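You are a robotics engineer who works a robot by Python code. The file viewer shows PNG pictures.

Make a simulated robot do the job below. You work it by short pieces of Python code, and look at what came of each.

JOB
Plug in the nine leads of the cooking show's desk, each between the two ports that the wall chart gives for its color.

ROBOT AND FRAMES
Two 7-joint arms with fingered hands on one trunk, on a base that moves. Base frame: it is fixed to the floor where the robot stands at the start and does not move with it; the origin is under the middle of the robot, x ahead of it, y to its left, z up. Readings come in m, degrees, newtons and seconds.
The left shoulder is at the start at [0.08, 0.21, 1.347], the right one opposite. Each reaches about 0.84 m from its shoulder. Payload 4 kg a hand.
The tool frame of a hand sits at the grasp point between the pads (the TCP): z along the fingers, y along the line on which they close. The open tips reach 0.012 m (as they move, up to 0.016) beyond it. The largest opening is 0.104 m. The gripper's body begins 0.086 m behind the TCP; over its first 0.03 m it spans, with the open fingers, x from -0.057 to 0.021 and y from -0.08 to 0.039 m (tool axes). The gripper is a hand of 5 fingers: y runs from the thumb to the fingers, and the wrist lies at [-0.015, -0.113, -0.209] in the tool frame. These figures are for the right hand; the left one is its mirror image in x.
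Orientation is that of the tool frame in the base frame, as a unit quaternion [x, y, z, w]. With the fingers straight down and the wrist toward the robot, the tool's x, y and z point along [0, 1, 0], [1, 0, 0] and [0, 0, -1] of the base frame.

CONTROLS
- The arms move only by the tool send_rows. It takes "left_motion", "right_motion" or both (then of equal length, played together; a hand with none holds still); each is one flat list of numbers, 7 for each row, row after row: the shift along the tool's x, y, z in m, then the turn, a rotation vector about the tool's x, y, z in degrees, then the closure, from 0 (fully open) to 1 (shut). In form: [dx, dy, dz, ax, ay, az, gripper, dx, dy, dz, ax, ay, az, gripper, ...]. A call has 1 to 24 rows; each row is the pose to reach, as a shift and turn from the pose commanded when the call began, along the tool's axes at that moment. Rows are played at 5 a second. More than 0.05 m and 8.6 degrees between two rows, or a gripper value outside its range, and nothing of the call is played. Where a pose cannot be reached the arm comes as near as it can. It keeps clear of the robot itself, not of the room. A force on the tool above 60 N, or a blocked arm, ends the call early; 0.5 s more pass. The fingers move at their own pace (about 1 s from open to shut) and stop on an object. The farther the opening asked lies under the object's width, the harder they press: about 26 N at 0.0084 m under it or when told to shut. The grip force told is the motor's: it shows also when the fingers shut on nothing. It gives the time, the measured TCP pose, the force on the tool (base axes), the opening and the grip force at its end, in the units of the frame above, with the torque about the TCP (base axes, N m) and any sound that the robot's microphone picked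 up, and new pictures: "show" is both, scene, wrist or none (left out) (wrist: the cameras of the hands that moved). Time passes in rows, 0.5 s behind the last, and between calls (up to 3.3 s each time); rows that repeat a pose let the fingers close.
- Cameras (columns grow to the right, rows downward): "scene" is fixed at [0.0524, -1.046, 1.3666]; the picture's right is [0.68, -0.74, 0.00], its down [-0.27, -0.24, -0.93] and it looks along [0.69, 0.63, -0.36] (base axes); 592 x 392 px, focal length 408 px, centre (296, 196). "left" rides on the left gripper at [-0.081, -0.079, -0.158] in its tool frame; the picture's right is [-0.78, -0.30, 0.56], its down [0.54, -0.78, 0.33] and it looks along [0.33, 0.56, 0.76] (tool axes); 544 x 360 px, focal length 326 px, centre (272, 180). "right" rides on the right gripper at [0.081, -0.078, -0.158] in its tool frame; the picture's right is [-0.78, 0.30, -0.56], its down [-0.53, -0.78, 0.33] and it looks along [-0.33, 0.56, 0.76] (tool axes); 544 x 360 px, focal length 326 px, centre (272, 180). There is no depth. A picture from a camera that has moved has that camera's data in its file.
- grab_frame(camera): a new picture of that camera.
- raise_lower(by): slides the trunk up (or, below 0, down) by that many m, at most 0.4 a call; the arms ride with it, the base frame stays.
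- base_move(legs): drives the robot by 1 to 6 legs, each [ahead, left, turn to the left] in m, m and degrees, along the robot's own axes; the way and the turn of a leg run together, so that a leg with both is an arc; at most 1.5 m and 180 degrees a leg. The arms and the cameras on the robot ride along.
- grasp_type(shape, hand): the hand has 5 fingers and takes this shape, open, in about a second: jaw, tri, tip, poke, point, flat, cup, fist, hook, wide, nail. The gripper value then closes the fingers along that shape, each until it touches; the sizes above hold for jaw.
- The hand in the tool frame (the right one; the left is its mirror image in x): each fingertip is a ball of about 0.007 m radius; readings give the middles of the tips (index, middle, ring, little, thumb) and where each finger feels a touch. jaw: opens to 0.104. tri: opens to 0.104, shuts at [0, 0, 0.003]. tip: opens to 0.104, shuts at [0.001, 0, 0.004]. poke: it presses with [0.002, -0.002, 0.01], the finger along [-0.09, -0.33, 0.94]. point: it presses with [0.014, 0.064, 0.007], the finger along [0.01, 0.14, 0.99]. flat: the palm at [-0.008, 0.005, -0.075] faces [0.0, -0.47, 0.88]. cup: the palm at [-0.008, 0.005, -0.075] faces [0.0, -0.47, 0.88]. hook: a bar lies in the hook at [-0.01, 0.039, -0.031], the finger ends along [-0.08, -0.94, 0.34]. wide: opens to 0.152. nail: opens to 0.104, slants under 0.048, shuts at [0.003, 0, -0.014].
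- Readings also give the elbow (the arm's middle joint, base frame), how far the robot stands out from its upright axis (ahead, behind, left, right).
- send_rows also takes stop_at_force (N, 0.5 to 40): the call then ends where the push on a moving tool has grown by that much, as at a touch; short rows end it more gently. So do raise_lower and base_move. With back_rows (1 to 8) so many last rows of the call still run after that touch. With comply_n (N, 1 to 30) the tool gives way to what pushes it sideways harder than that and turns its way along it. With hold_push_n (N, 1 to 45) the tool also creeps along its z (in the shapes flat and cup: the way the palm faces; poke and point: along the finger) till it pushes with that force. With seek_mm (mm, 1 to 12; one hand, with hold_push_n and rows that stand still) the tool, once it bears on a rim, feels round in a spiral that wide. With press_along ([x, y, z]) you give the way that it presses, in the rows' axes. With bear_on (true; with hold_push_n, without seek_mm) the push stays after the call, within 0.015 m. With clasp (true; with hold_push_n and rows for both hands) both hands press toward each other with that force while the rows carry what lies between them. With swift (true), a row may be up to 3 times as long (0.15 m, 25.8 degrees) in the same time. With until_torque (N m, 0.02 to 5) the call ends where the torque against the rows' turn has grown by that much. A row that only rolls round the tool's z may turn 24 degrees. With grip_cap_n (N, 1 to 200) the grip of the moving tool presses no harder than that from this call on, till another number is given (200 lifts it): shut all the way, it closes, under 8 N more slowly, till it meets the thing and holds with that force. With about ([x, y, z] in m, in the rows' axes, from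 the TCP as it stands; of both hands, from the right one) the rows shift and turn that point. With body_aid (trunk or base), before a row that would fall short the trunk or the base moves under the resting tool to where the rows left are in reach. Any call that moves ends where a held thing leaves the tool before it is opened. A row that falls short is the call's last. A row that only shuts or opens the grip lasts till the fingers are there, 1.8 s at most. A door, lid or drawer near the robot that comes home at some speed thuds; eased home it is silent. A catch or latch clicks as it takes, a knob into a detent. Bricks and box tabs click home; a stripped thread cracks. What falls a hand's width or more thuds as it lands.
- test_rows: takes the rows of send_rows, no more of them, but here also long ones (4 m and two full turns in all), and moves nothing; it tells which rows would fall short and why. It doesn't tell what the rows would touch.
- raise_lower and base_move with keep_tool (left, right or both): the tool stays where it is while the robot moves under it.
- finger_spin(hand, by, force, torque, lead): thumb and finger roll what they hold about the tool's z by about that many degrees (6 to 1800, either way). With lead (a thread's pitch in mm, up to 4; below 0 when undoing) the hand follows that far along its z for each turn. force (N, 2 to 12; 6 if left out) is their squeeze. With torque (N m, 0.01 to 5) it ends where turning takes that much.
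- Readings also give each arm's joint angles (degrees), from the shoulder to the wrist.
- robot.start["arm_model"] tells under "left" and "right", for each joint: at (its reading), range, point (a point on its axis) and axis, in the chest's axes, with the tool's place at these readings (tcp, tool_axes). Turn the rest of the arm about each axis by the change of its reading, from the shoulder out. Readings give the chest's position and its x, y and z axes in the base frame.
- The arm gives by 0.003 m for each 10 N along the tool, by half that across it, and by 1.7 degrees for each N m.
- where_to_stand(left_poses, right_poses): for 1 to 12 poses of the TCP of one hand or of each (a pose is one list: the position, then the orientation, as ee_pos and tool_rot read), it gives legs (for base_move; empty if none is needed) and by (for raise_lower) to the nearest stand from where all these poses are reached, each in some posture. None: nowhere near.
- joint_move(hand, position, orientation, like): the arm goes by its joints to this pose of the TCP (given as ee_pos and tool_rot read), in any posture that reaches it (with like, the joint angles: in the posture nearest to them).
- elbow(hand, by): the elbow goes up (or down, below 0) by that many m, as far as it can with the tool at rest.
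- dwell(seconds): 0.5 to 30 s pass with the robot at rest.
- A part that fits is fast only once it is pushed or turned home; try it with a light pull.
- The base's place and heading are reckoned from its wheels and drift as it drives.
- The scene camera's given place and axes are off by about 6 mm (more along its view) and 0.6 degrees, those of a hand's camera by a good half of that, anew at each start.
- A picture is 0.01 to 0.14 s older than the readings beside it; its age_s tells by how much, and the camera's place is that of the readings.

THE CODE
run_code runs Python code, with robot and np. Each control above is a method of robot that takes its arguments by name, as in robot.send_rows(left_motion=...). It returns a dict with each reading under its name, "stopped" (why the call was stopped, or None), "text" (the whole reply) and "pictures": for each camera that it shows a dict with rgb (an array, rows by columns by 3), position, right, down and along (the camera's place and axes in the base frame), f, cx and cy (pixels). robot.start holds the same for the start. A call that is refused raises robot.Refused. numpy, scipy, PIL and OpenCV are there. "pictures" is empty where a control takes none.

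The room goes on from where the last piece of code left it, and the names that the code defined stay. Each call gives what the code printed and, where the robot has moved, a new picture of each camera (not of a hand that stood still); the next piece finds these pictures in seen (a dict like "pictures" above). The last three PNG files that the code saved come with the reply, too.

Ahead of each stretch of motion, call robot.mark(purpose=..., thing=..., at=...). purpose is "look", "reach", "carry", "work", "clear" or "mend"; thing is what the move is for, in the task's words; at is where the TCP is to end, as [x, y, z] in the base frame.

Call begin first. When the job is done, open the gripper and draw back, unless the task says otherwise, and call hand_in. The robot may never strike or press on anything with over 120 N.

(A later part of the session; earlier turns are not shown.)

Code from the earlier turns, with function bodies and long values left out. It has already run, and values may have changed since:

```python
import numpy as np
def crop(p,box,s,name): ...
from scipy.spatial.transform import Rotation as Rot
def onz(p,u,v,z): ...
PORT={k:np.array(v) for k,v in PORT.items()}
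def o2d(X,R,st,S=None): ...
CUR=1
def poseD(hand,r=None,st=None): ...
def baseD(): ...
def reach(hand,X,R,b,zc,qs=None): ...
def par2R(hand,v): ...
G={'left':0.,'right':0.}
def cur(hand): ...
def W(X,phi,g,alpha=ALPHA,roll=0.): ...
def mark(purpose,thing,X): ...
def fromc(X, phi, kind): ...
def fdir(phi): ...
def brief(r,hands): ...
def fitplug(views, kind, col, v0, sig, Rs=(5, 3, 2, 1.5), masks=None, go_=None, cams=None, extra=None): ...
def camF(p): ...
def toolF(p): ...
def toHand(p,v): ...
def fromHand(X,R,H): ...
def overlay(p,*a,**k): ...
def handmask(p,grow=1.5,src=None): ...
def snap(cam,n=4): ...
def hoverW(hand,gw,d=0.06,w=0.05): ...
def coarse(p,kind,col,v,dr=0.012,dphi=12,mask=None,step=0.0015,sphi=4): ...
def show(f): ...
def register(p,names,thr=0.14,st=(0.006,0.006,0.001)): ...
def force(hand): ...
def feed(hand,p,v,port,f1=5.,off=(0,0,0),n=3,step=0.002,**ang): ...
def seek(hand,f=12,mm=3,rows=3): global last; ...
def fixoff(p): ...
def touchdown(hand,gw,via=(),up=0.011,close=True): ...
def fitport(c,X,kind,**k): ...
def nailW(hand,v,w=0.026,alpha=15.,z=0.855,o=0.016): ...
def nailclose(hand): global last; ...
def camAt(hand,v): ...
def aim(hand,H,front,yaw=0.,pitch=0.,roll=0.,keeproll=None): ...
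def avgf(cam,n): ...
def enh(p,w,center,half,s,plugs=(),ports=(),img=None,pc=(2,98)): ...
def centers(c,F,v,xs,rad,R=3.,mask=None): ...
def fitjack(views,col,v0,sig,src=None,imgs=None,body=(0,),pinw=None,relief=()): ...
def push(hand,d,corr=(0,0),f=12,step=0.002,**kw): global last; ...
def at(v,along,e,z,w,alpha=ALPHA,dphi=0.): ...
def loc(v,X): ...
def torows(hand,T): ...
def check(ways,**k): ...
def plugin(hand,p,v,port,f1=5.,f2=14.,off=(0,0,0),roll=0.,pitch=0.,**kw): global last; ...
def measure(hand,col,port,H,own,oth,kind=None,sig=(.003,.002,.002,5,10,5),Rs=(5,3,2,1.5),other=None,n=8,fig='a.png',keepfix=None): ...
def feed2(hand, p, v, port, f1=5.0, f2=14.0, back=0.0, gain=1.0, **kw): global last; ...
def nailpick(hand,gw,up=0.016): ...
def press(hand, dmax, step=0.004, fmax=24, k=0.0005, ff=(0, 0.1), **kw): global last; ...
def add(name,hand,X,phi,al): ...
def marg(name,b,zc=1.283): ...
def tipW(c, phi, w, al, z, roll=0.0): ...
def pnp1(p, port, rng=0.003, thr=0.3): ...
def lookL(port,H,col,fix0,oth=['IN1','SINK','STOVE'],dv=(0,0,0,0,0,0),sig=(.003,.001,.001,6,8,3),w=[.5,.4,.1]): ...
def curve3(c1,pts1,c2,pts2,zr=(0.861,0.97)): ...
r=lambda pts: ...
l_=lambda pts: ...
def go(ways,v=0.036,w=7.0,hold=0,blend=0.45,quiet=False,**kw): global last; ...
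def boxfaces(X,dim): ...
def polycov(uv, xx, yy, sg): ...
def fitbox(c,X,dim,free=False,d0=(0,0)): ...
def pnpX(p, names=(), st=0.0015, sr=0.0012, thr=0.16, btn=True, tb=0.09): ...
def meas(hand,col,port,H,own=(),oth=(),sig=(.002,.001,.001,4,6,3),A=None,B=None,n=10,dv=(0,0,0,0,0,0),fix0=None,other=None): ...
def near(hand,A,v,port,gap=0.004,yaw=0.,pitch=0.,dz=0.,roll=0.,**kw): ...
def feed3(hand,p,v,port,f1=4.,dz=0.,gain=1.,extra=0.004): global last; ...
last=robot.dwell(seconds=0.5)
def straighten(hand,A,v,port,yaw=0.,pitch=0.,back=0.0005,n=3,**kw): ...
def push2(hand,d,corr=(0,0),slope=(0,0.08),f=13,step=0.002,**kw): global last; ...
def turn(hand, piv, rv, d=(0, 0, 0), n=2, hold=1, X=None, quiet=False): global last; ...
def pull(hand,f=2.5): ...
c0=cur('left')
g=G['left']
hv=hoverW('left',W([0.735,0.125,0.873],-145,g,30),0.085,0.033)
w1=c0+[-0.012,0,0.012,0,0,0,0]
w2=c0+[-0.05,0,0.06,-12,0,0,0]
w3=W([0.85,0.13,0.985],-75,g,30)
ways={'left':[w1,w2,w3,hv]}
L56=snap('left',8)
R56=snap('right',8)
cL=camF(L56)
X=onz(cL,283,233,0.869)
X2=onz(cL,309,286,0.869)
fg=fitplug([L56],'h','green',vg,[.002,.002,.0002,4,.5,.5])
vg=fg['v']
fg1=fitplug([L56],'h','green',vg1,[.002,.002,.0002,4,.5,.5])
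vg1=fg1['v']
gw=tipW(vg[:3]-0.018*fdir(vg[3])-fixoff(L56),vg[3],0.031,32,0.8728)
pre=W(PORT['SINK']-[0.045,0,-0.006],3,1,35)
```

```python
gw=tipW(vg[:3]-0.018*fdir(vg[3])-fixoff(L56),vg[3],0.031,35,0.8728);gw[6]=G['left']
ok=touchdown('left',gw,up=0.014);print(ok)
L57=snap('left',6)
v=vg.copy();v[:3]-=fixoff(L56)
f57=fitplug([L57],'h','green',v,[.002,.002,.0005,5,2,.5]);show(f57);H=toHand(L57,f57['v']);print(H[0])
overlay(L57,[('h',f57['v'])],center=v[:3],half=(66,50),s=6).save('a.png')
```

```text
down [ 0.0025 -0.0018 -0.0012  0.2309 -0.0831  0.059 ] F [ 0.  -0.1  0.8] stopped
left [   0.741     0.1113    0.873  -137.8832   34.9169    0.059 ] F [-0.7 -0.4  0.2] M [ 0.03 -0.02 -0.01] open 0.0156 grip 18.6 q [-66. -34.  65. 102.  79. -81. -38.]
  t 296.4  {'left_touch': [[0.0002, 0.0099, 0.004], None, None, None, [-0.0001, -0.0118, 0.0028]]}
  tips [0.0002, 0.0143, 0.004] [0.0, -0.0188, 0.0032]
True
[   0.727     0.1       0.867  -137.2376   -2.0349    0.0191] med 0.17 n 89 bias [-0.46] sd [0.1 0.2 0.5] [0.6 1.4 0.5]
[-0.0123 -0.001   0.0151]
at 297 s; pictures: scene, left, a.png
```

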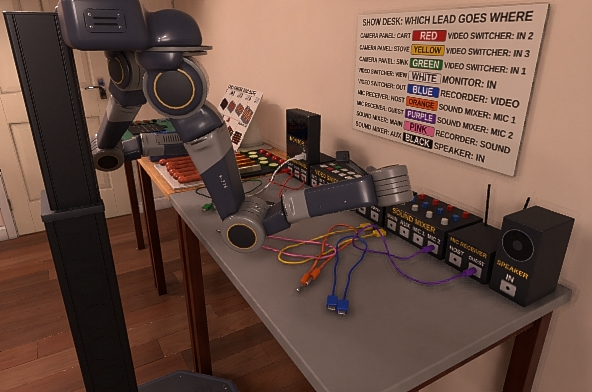

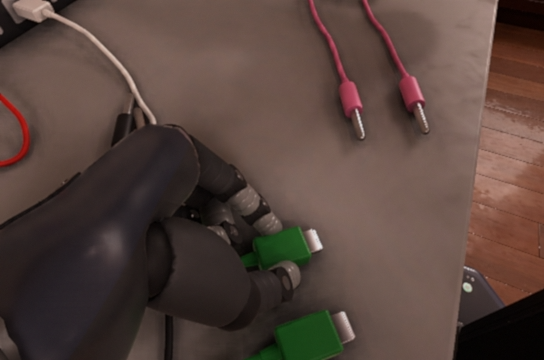

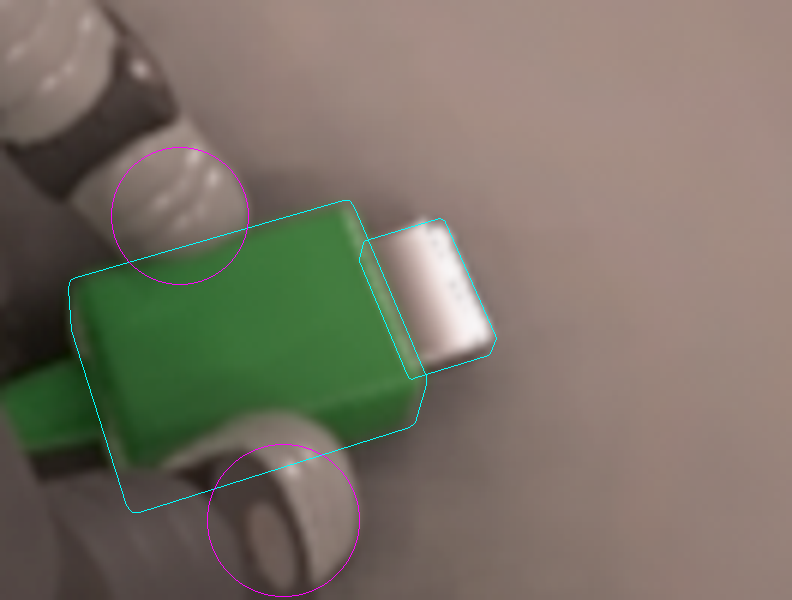

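```python
c0=cur('left');pre=aim('left',H,PORT['SINK']-[0.024,0,0],yaw=2,keeproll=0);print(pre)
w1=c0+[0,0,0.04,0,0,0,0];w2=W([0.77,0.08,1.0],-100,1,35);w3=W([0.87,0.08,1.0],-25,1,35);w4=W([1.0,0.12,0.945],0,1,36)
mark('carry','green lead plug to CAMERA PANEL SINK',pre)
if check({'left':[w1,w2,w3,w4,pre]}): go({'left':[w1,w2,w3,w4]},v=0.03,hold=1)
L58=snap('left',8);R58=snap('right',8);pnpX(R58,['OUT','IN3','IN1','SINK','STOVE'],btn=False);pnpX(L58,['IN1','SINK','STOVE'])
f58=fitplug([L58,R58],'h','green',fromHand(*toolF(L58),H),[.002,.002,.002,4,8,1],masks=[handmask(L58),handmask(R58,0.5,L58)]);show(f58);print(fromHand(*toolF(L58),H))
crop(L58,(0,0,544,360),2.5,'a.png');crop(R58,(0,40,300,260),4.5,'b.png');crop(snap('scene',4),(180,120,380,260),6,'c.png')
```

```text
[ 1.0421  0.1934  0.8888  1.2852 37.0305  0.      1.    ]
26 rows: ['every row is in reach']
left [ 0.9979  0.1209  0.9436 -0.1808 35.8665 -0.1542] F [ 0.6  0.6 -1. ] M [ 0.04 -0.01  0.  ] open 0.0153 grip 11.3 q [-24.  17.  -2.  92. -48. -94. 119.]
  t 302.6  {'left_touch': [[-0.001, 0.0103, 0.0037], None, None, None, [-0.0013, -0.0109, 0.003]]}
pnpX right ['OUT', 'IN1', 'SINK'] fix [ 0.7 -0.5  0.3] [ 0.02 -0.01 -0.03] res [0.06 0.05 0.06]
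pnpX left ['IN1', 'SINK', (0, 0), (0, 1), (1, 0)] fix [ 1.7 -0.8  0.2] [-0.06  0.    0.03] res [0.1  0.17 0.41 0.33 0.29]
[ 1.0185  0.1178  0.942   0.0271  7.3518 -0.1483] med 0.14 n 78 bias [-0.38 -0.35] sd [0.3 0.4 0.6] [1.  2.2 1. ]
[ 1.0182  0.1181  0.9399  0.6293 -1.1816 -0.1663]
at 303 s; pictures: scene, left, a.png, b.png, c.png
```

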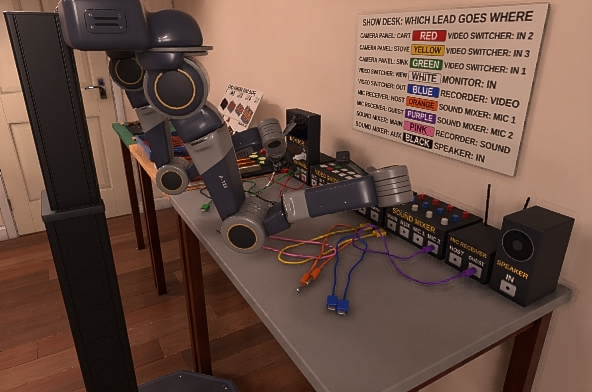

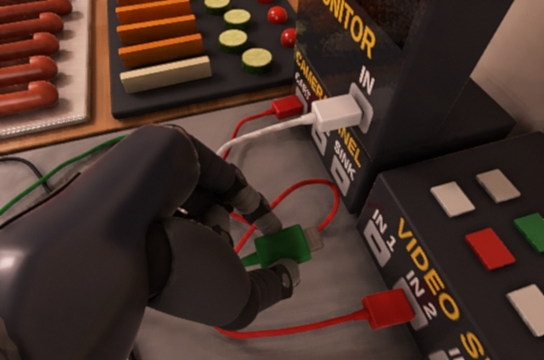

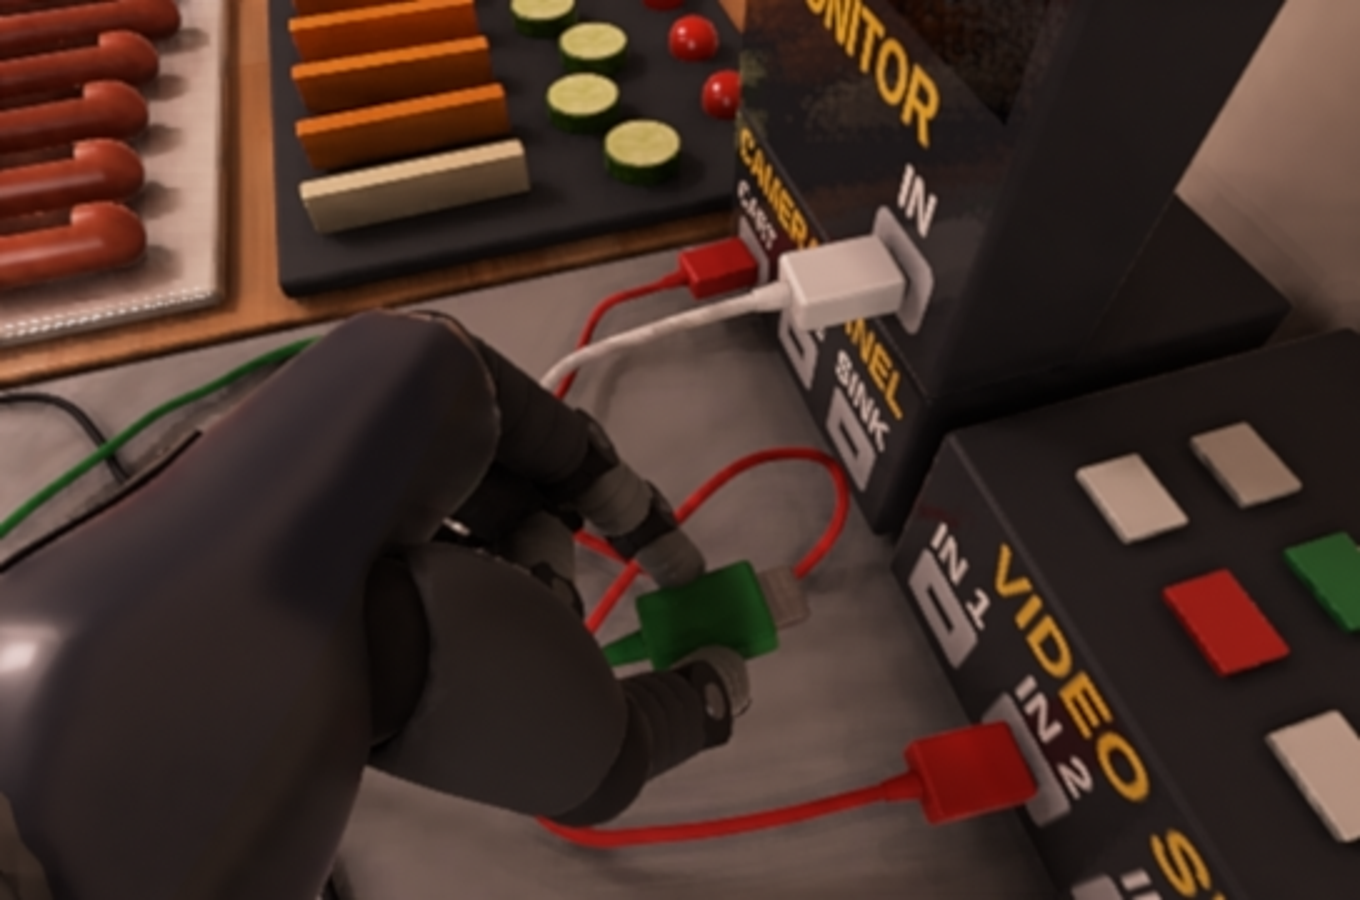

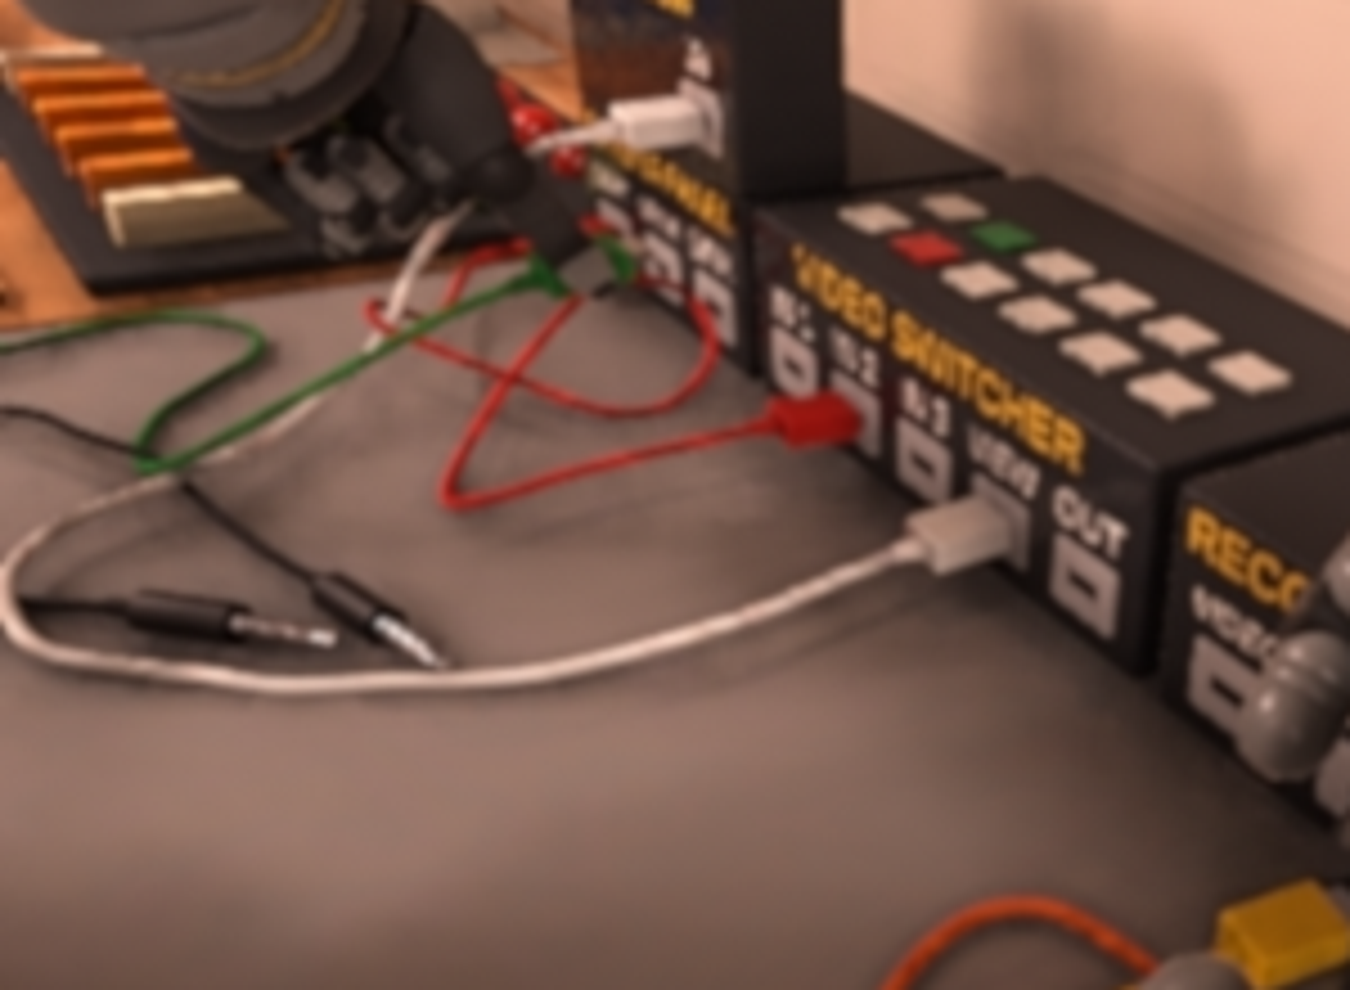

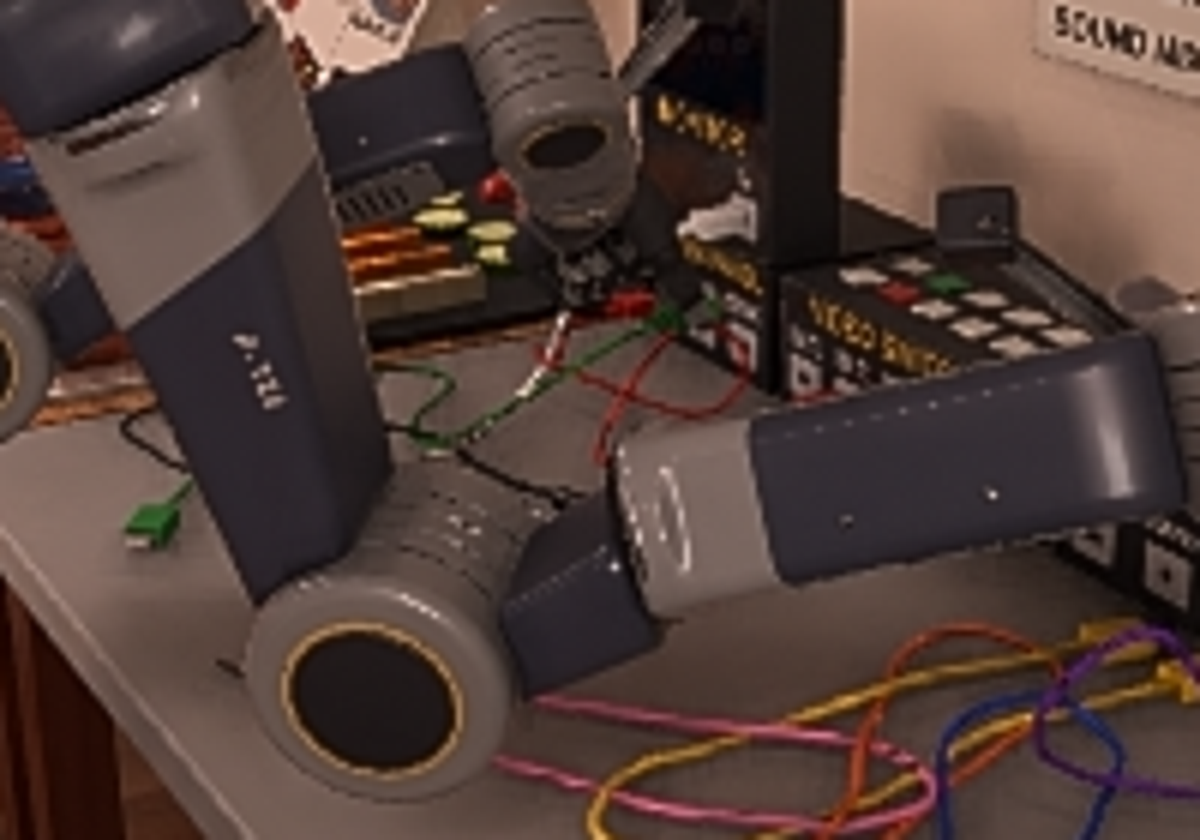

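```python
cL=camF(L58);cR=camF(R58)
redR=r([(450,500),(475,430),(515,370),(560,310),(600,280),(640,272),(690,290),(715,330),(705,375),(670,405),(620,413),(550,395),(470,360),(400,335)])
curve3(cL,l_([(595,625),(630,575),(685,510),(720,478),(760,458),(805,453),(835,470),(843,500),(830,540),(805,570)]),cR,redR)
whR=r([(615,128),(570,138),(530,152),(490,185),(450,220),(415,270),(390,320),(360,365),(310,405),(240,450)])
curve3(cL,l_([(770,298),(700,315),(640,335),(590,355),(550,380)]),cR,whR,zr=(0.87,0.99))
```

```text
(238.0, 250.0) [[0.98, 0.152, 0.882], [0.98, 0.147, 0.893]]
(252.0, 230.0) [[0.996, 0.168, 0.877], [0.994, 0.161, 0.891]]
(274.0, 204.0) [[1.016, 0.171, 0.904]]
(288.0, 191.2) [[1.029, 0.176, 0.908]]
(304.0, 183.2) [[1.043, 0.179, 0.909]]
(322.0, 181.2) [[1.06, 0.18, 0.903]]
(334.0, 188.0) [[1.082, 0.192, 0.867], [1.07, 0.176, 0.894]]
(337.2, 200.0) [[1.074, 0.172, 0.88], [1.069, 0.165, 0.893]]
(332.0, 216.0) [[1.066, 0.162, 0.873], [1.05, 0.142, 0.916]]
(322.0, 228.0) [[1.055, 0.157, 0.867], [1.036, 0.131, 0.926]]
(308.0, 119.2) [[1.048, 0.197, 0.961]]
(280.0, 126.0) [[1.029, 0.2, 0.956]]
(256.0, 134.0) [[1.013, 0.208, 0.945]]
(236.0, 142.0) [[1.0, 0.22, 0.929]]
(220.0, 152.0) [[0.986, 0.23, 0.91]]
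at 303 s; pictures: none, as the robot has not moved
```

```python
w1=W([1.036,0.160,0.932],1,1,36);pre=W([1.041,0.1935,0.8885],1.5,1,36)
go({'left':[w1,pre]},v=0.006,stop_at_force=4,hold=1)
H=toHand(L58,f58['v'])
A,B,f=meas('left','green','SINK',H,own=['SINK','STOVE','IN1'],oth=['OUT','IN3','IN1'],fix0=L58['fix'],sig=(.002,.001,.0015,4,10,1),dv=(0,0,-0.001,0,-4,0))
crop(B,(40,40,240,200),6,'b.png')
```

```text
left [ 1.0422  0.1931  0.8896  1.4334 35.8905 -0.0632] F [-0.2 -1.7  0.4] M [ 0.05 -0.04  0.05] open 0.0153 grip 11.8 q [-15.  18.   2.  80. -46. -77. 119.]
  t 308.0  {'left_touch': [[-0.0006, 0.0092, 0.0041], None, None, None, [-0.0008, -0.0119, 0.0025]]}
pnpX left ['SINK', 'IN1'] fix [ 0.9 -1.1 -0.2] [-0.01 -0.    0.02] res [0.09 0.08]
pnpX right ['OUT', 'IN1'] fix [ 1.2 -0.1  0.2] [-0.02 -0.01 -0.01] res [0.09 0.1 ]
[1.0634 0.1916 0.8847 2.1419 3.5802 0.2131] med 0.18 n 107 bias [-0.65 -0.3 ] sd [0.1 0.3 0.7] [0.6 1.5 1. ]
pred [1.0632 0.1909 0.8846 1.6217 3.4635 0.0606]  tip-port mm [-12.6  -0.9   1.1]
at 308 s; pictures: scene, left, a.png, b.png
```

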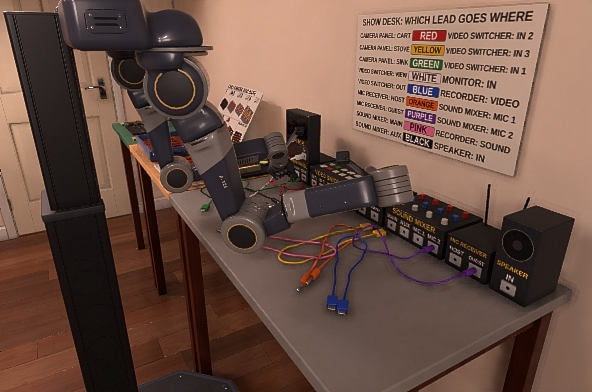

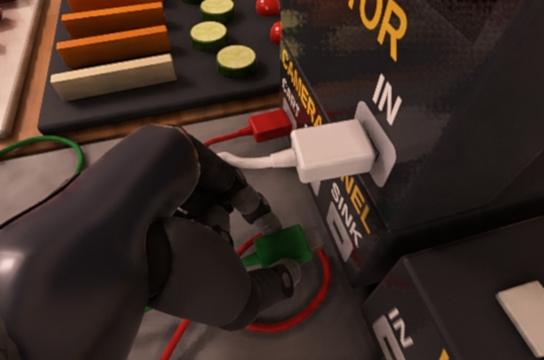

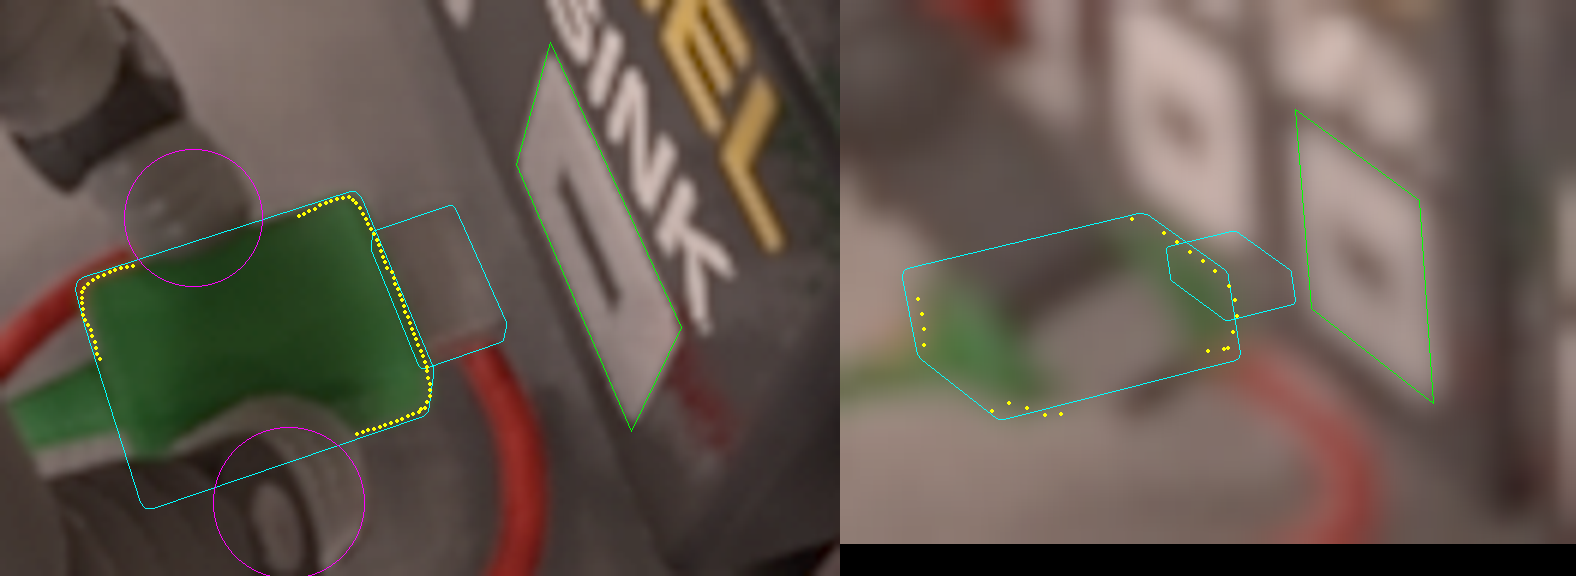

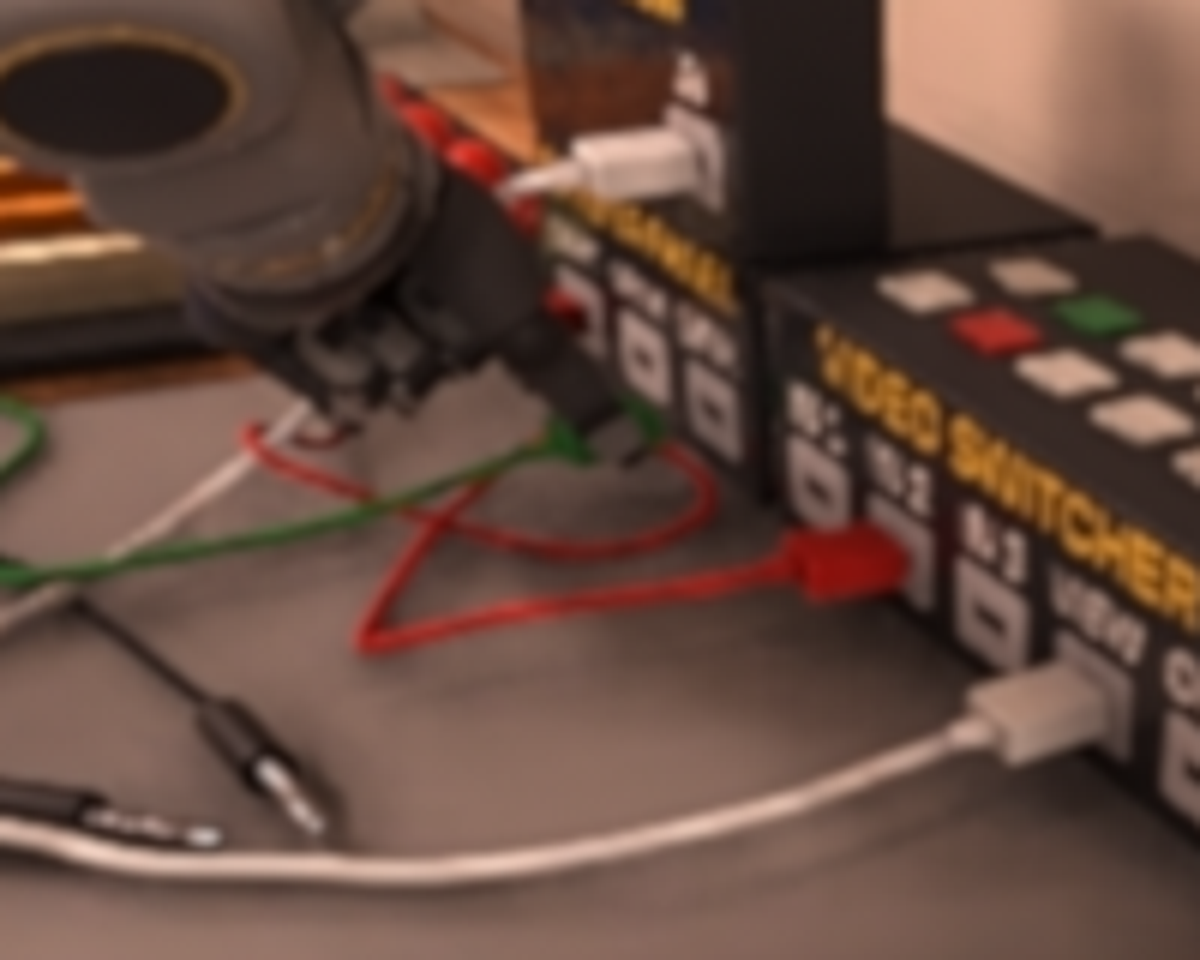

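```python
mark('work','green lead plug into SINK',pre+[0.024,0,0,0,0,0,0])
H=near('left',A,f['v'],'SINK',yaw=3.,pitch=3.,roll=f['v'][5],dz=0.0002)
A,B,f=meas('left','green','SINK',H,own=['SINK','STOVE','IN1'],oth=['OUT','IN3','IN1'],fix0=A['fix'],sig=(.001,.0007,.0007,3,3,.5))
```

```text
left [ 1.0499  0.1946  0.8877  2.7614 35.5763 -0.1649] F [-0.1 -1.3  0.8] M [ 0.05 -0.04  0.03] open 0.0153 grip 11.3 q [-15.  20.   2.  77. -47. -78. 120.]
  t 309.7  {'left_touch': [[-0.001, 0.0088, 0.0046], None, None, None, [-0.0014, -0.0124, 0.0036]]}
pnpX left ['IN1'] fix [ 2.2 -1.4  0.3] [-0.01 -0.01 -0.  ] res [0.01]
pnpX right ['OUT', 'IN1'] fix [ 1.1 -0.2  0.2] [-0.01 -0.01 -0.01] res [0.06 0.06]
[ 1.0712  0.1929  0.8832  3.1123  3.6457 -0.0026] med 0.16 n 104 bias [-0.63  0.05] sd [0.1 0.3 0.6] [0.5 1.4 0.5]
pred [1.0713 0.1929 0.8832 3.2839 3.2628 0.0072]  tip-port mm [-4.8  0.5 -0.4]
at 310 s; pictures: scene, left, a.png
```

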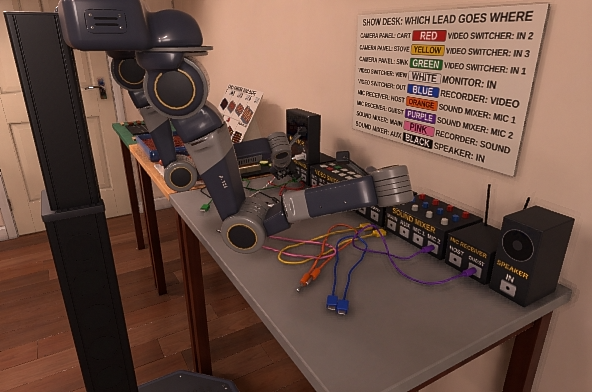

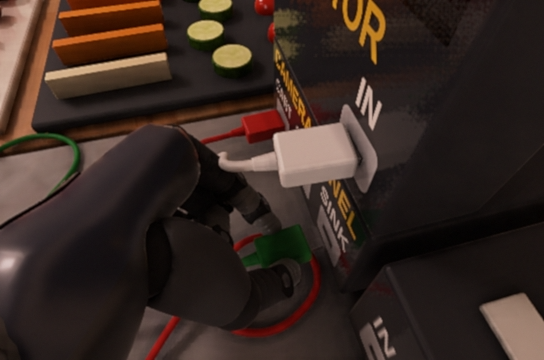

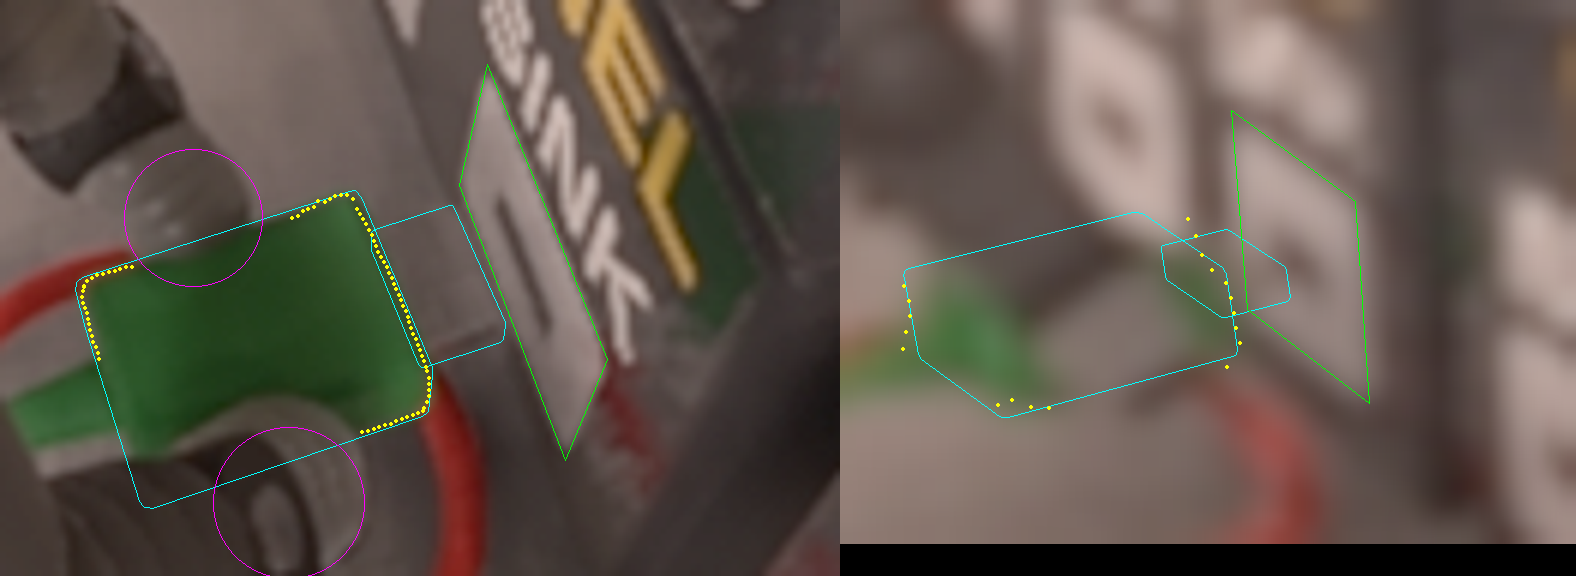

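```python
H=feed3('left',A,f['v'],'SINK',dz=0.0004,f1=4.5)
fx=A['fix'];snap('left',3)
A,B,f=meas('left','green','SINK',H,own=['IN1'],oth=['OUT','IN3','IN1'],fix0=fx,sig=(.0015,.001,.001,4,5,.5))
```

```text
left [ 1.0589  0.1942  0.8888  2.9298 35.6962  0.0349] F [-1.2  0.2  0.1] M [ 0.02 -0.08  0.05] open 0.0125 grip 23.1 q [-15.  22.   3.  75. -47. -78. 120.]
  t 311.5 stopped in row 7 (left hand): the force on the tool changed by as much as was asked; the commanded pose now lies on the row's line, as far along as the tool got {'left_touch': [[0.0, 0.0102, 0.0041], None, None, None, [0.0009, -0.011, 0.0032]]}
pnpX left [] fix [0. 0. 0.] [0. 0. 0.] res []
pnpX right ['OUT', 'IN1'] fix [ 1.  -0.3  0.4] [ 0.   -0.01 -0.01] res [0.02 0.01]
[1.078  0.1923 0.8833 0.4207 4.0114 0.2089] med 0.23 n 100 bias [-0.73 -0.12] sd [0.2 0.3 0.7] [0.8 1.9 0.5]
pred [1.0793 0.1928 0.8836 3.3143 3.629  0.1783]  tip-port mm [ 2.  -0.5 -0.2]
at 312 s; pictures: scene, left, a.png
```

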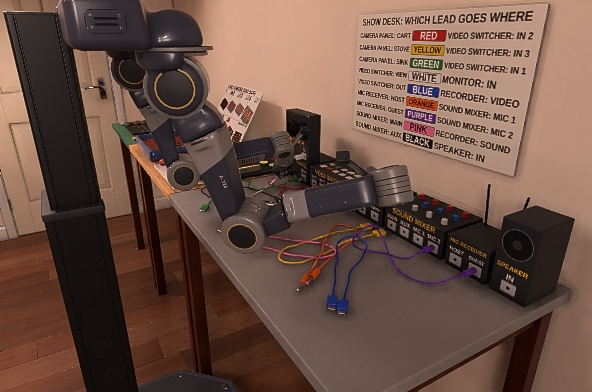

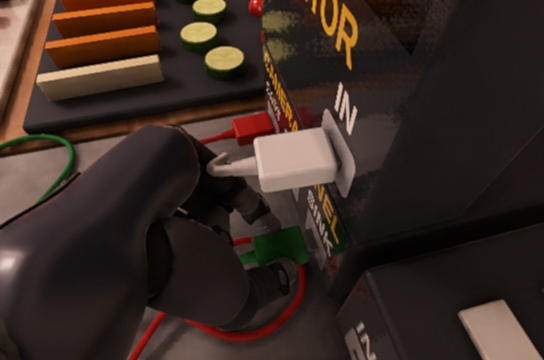

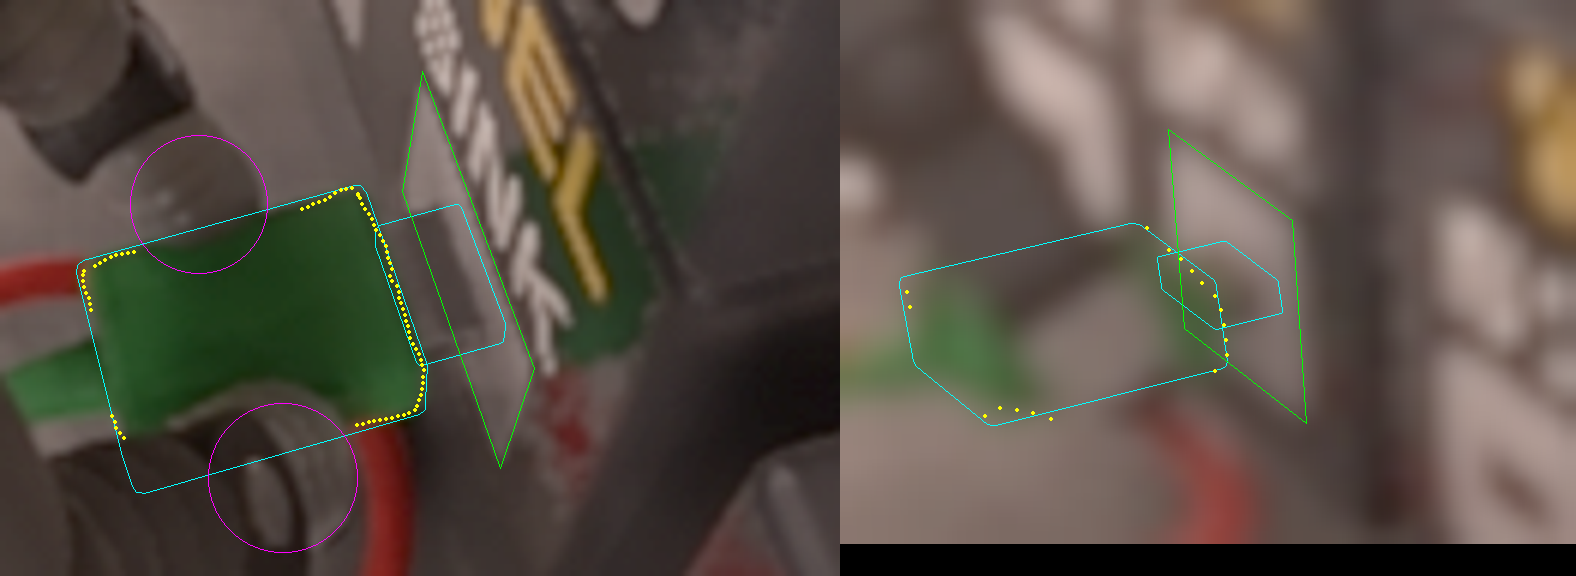

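```python
def home(hand,A,port,d=0.014,yaw=4.,dz=0.0008,n=6):
    s=1 if hand=='left' else -1
    turn(hand,PORT[port],(0,0,s*yaw),(d,0,dz),n=n,hold=0,X=toolF(A)[0]);return last.get('heard')
hd=home('left',A,'SINK',d=0.014,yaw=4.5,dz=0.001);print(hd)
if not hd:
    H=toHand(A,f['v']);A,B,f=meas('left','green','SINK',H,own=['IN1'],oth=['OUT','IN3','IN1'],fix0=fx,sig=(.002,.001,.001,5,5,.5),dv=(-0.002,0,0,-4,-2,0))
```

```text
left [ 1.0663  0.1952  0.8903  7.7388 35.0305  0.2465] F [-15.4   2.9   2.7] M [-0.1  -0.05  0.1 ] open 0.0103 grip 25.9 q [-16.  26.   3.  69. -49. -81. 124.]
  t 313.2  {'left_touch': [[0.0012, 0.012, 0.0047], None, None, None, [0.0078, -0.0082, 0.0022]]}
None
pnpX left [] fix [0. 0. 0.] [0. 0. 0.] res []
pnpX right ['OUT', 'IN1'] fix [0.4 0.4 0.8] [ 0.01 -0.01 -0.  ] res [0.02 0.02]
[ 1.0817  0.1948  0.883  -7.3126  3.2295  0.5159] med 0.31 n 89 bias [-0.47 -0.19] sd [0.2 0.3 0.7] [1.2 2.2 0.5]
pred [1.0844 0.1971 0.8832 1.2509 1.4921 0.5266]  tip-port mm [ 5.6  0.8 -0.7]
at 313 s; pictures: scene, left, a.png
```

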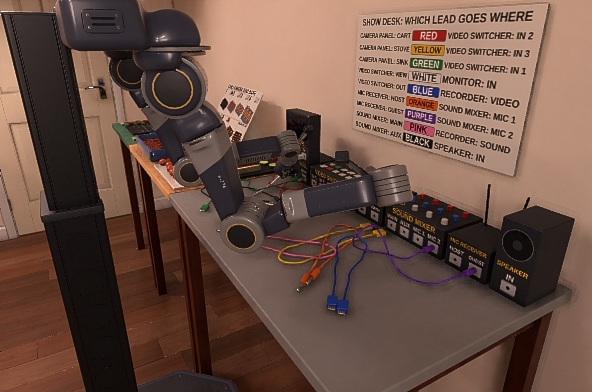

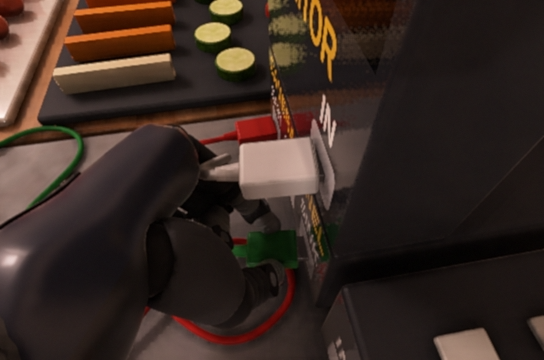

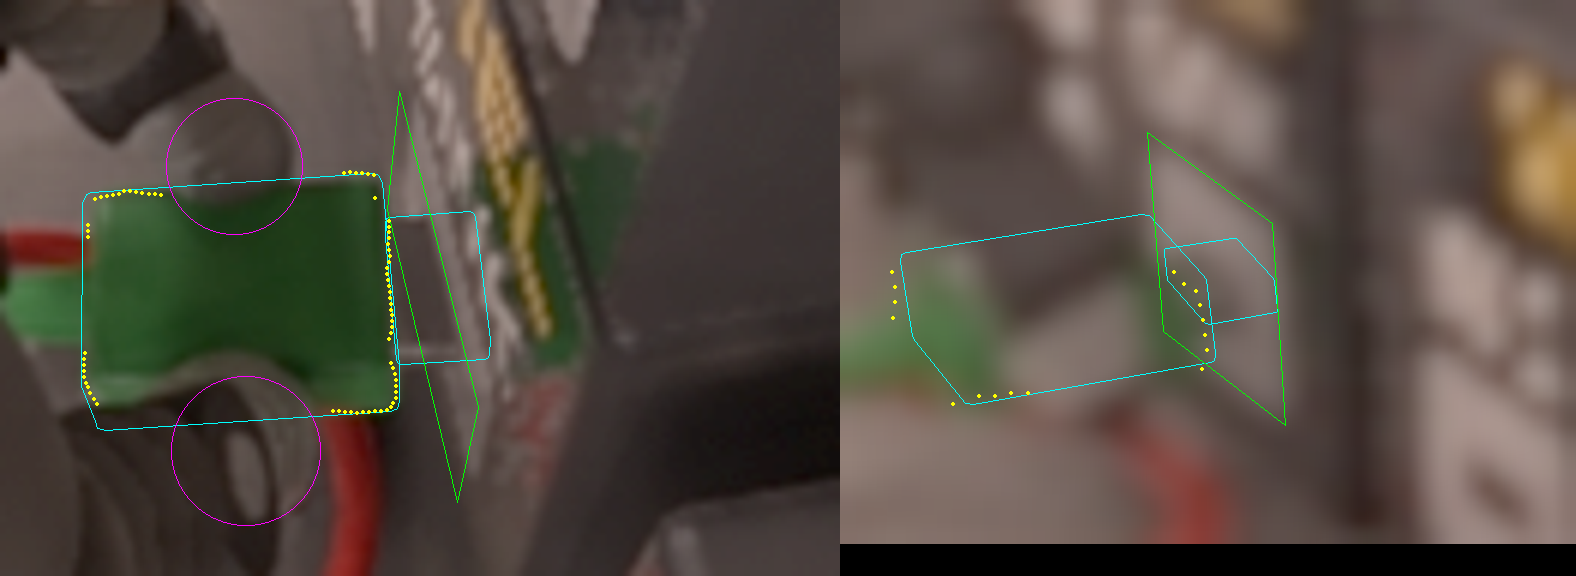

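```python
turn('left',PORT['SINK']+[0.001,0,0],(-1,0,7),(-0.001,0,0.0003),n=4,X=toolF(A)[0]-[0.001,0.001,0]);hd=last.get('heard');print(hd,last['left_touch'])
if not hd:
    H=toHand(A,f['v']);A,B,f=meas('left','green','SINK',H,own=['IN1'],oth=['OUT','IN3','IN1'],fix0=(np.array([0.001,-0.002,0]),np.eye(3)),sig=(.002,.001,.001,5,5,.5))
```

```text
left [ 1.0664  0.1937  0.8892 14.443  34.9386 -1.0264] F [-11.4   5.6   4. ] M [-0.05 -0.08  0.01] open 0.0101 grip 26.3 q [-17.  30.   4.  64. -50. -86. 130.]
  t 314.4  {'left_touch': [[0.0007, 0.0132, 0.0045], None, None, None, [0.0084, -0.0053, 0.0021]]}
None [[0.0007, 0.0132, 0.0045], None, None, None, [0.0084, -0.0053, 0.0021]]
pnpX left [] fix [0. 0. 0.] [0. 0. 0.] res []
pnpX right ['OUT', 'IN1'] fix [ 1.3 -0.2  0.3] [ 0.01 -0.01 -0.03] res [0.03 0.07]
[ 1.0793  0.1924  0.8854 -6.0131  5.1602 -0.8848] med 0.2 n 91 bias [-0.42  0.05] sd [0.2 0.3 0.7] [0.9 1.9 0.5]
pred [ 1.0804  0.1927  0.8848 -0.3853  3.5928 -0.8448]  tip-port mm [ 3.2 -1.4  2.1]
at 314 s; pictures: scene, left, a.png
```

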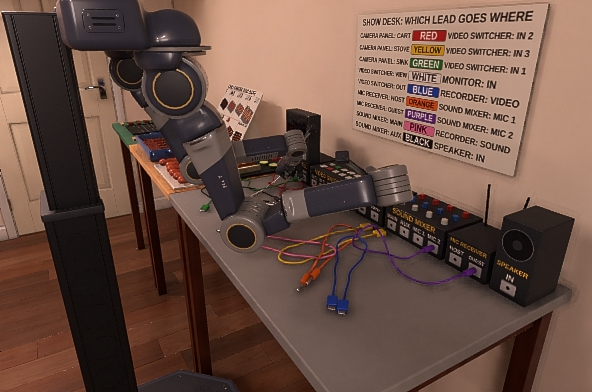

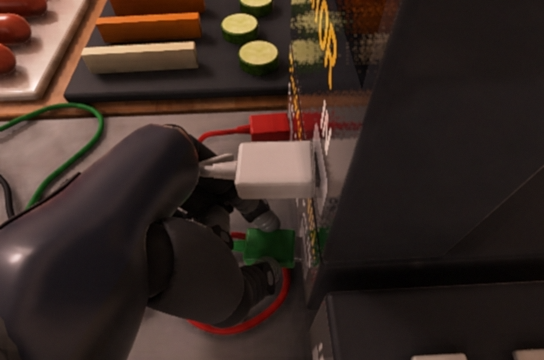

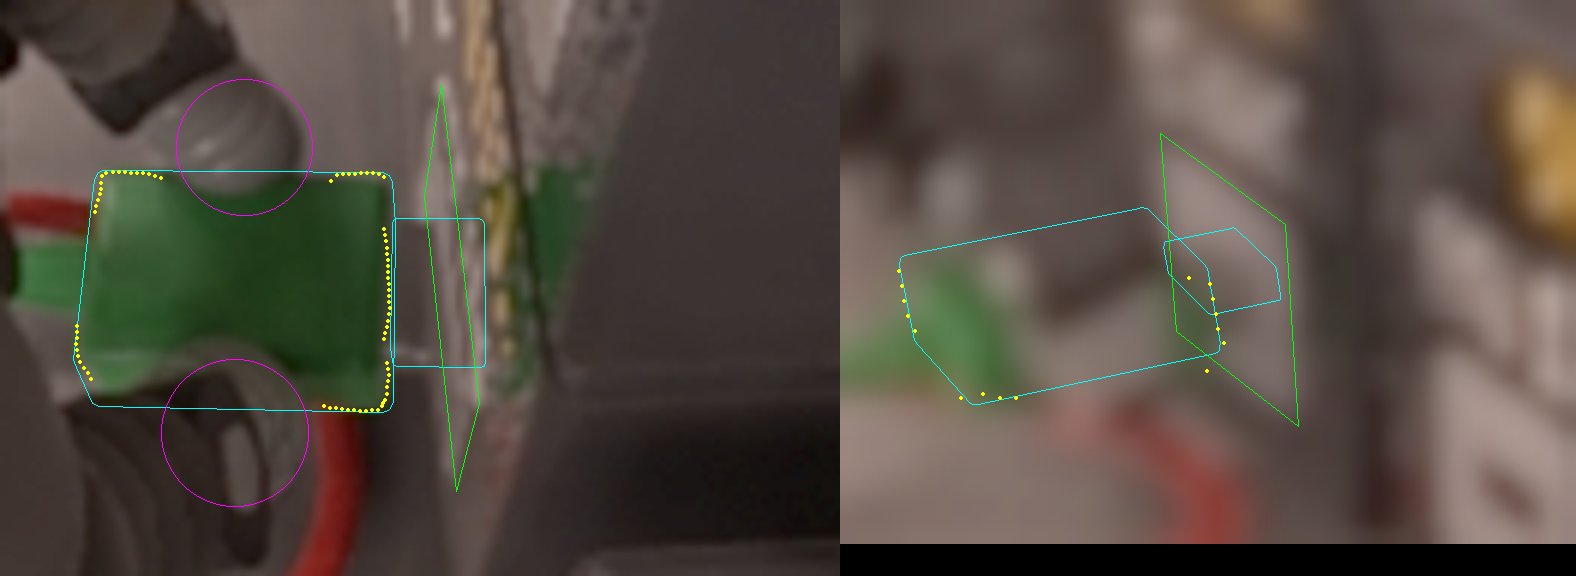

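```python
def turn(hand,piv,rv,d=(0,0,0),n=2,hold=1,X=None,quiet=False,**kw):
    global last
    X0,R=poseD(hand);X=X0 if X is None else X;rows=[]
    for k in list(range(1,n+1))+[n]*hold:
        Q=Rot.from_rotvec(np.radians(rv)*k/n).as_matrix();rows+=[*(R.T@(piv+Q@(X-piv)+np.array(d)*k/n-X)),*(R.T@np.array(rv,float)*k/n),G[hand]]
    last=robot.send_rows(**{hand+'_motion':[float(a) for a in rows]},**kw)
    if not quiet: brief(last,[hand])
H=toHand(A,f['v'])
turn('left',PORT['SINK'],(1,0,-6),(-0.0055,-0.0005,0.0012),n=3,hold=2,X=toolF(A)[0],grip_cap_n=14);print(last['left_touch'])
A,B,f=meas('left','green','SINK',H,own=['IN1'],oth=['OUT','IN3','IN1'],fix0=(np.array([0.0015,-0.002,0]),np.eye(3)),sig=(.002,.001,.001,8,5,.5),dv=(0.002,0,0,10,0,0))
```

```text
left [ 1.0638  0.1934  0.8904  8.507  35.2686  0.0225] F [-7.5  2.4  0.6] M [-0.06 -0.06  0.08] open 0.0093 grip 14.1 q [-16.  26.   3.  70. -49. -82. 125.]
  t 315.8  {'left_mean force': [-6.37, 4.75, 0.3], 'left_touch': [[-0.0004, 0.0122, 0.0051], None, None, None, [0.004, -0.0081, 0.0033]], 'right_mean force': [0.02, 0.09, 0.11]}
[[-0.0004, 0.0122, 0.0051], None, None, None, [0.004, -0.0081, 0.0033]]
pnpX left [] fix [0. 0. 0.] [0. 0. 0.] res []
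pnpX right ['OUT', 'IN1'] fix [ 1.3 -0.3  0.3] [ 0.   -0.01 -0.03] res [0.02 0.05]
[ 1.0805  0.1934  0.886  -6.3982  4.1341  0.2111] med 0.2 n 93 bias [-0.41 -0.04] sd [0.2 0.3 0.7] [0.8 1.9 0.5]
pred [ 1.079   0.1924  0.886  -1.9622  4.7999  0.2149]  tip-port mm [ 4.4 -0.5  2.5]
at 316 s; pictures: scene, left, a.png
```

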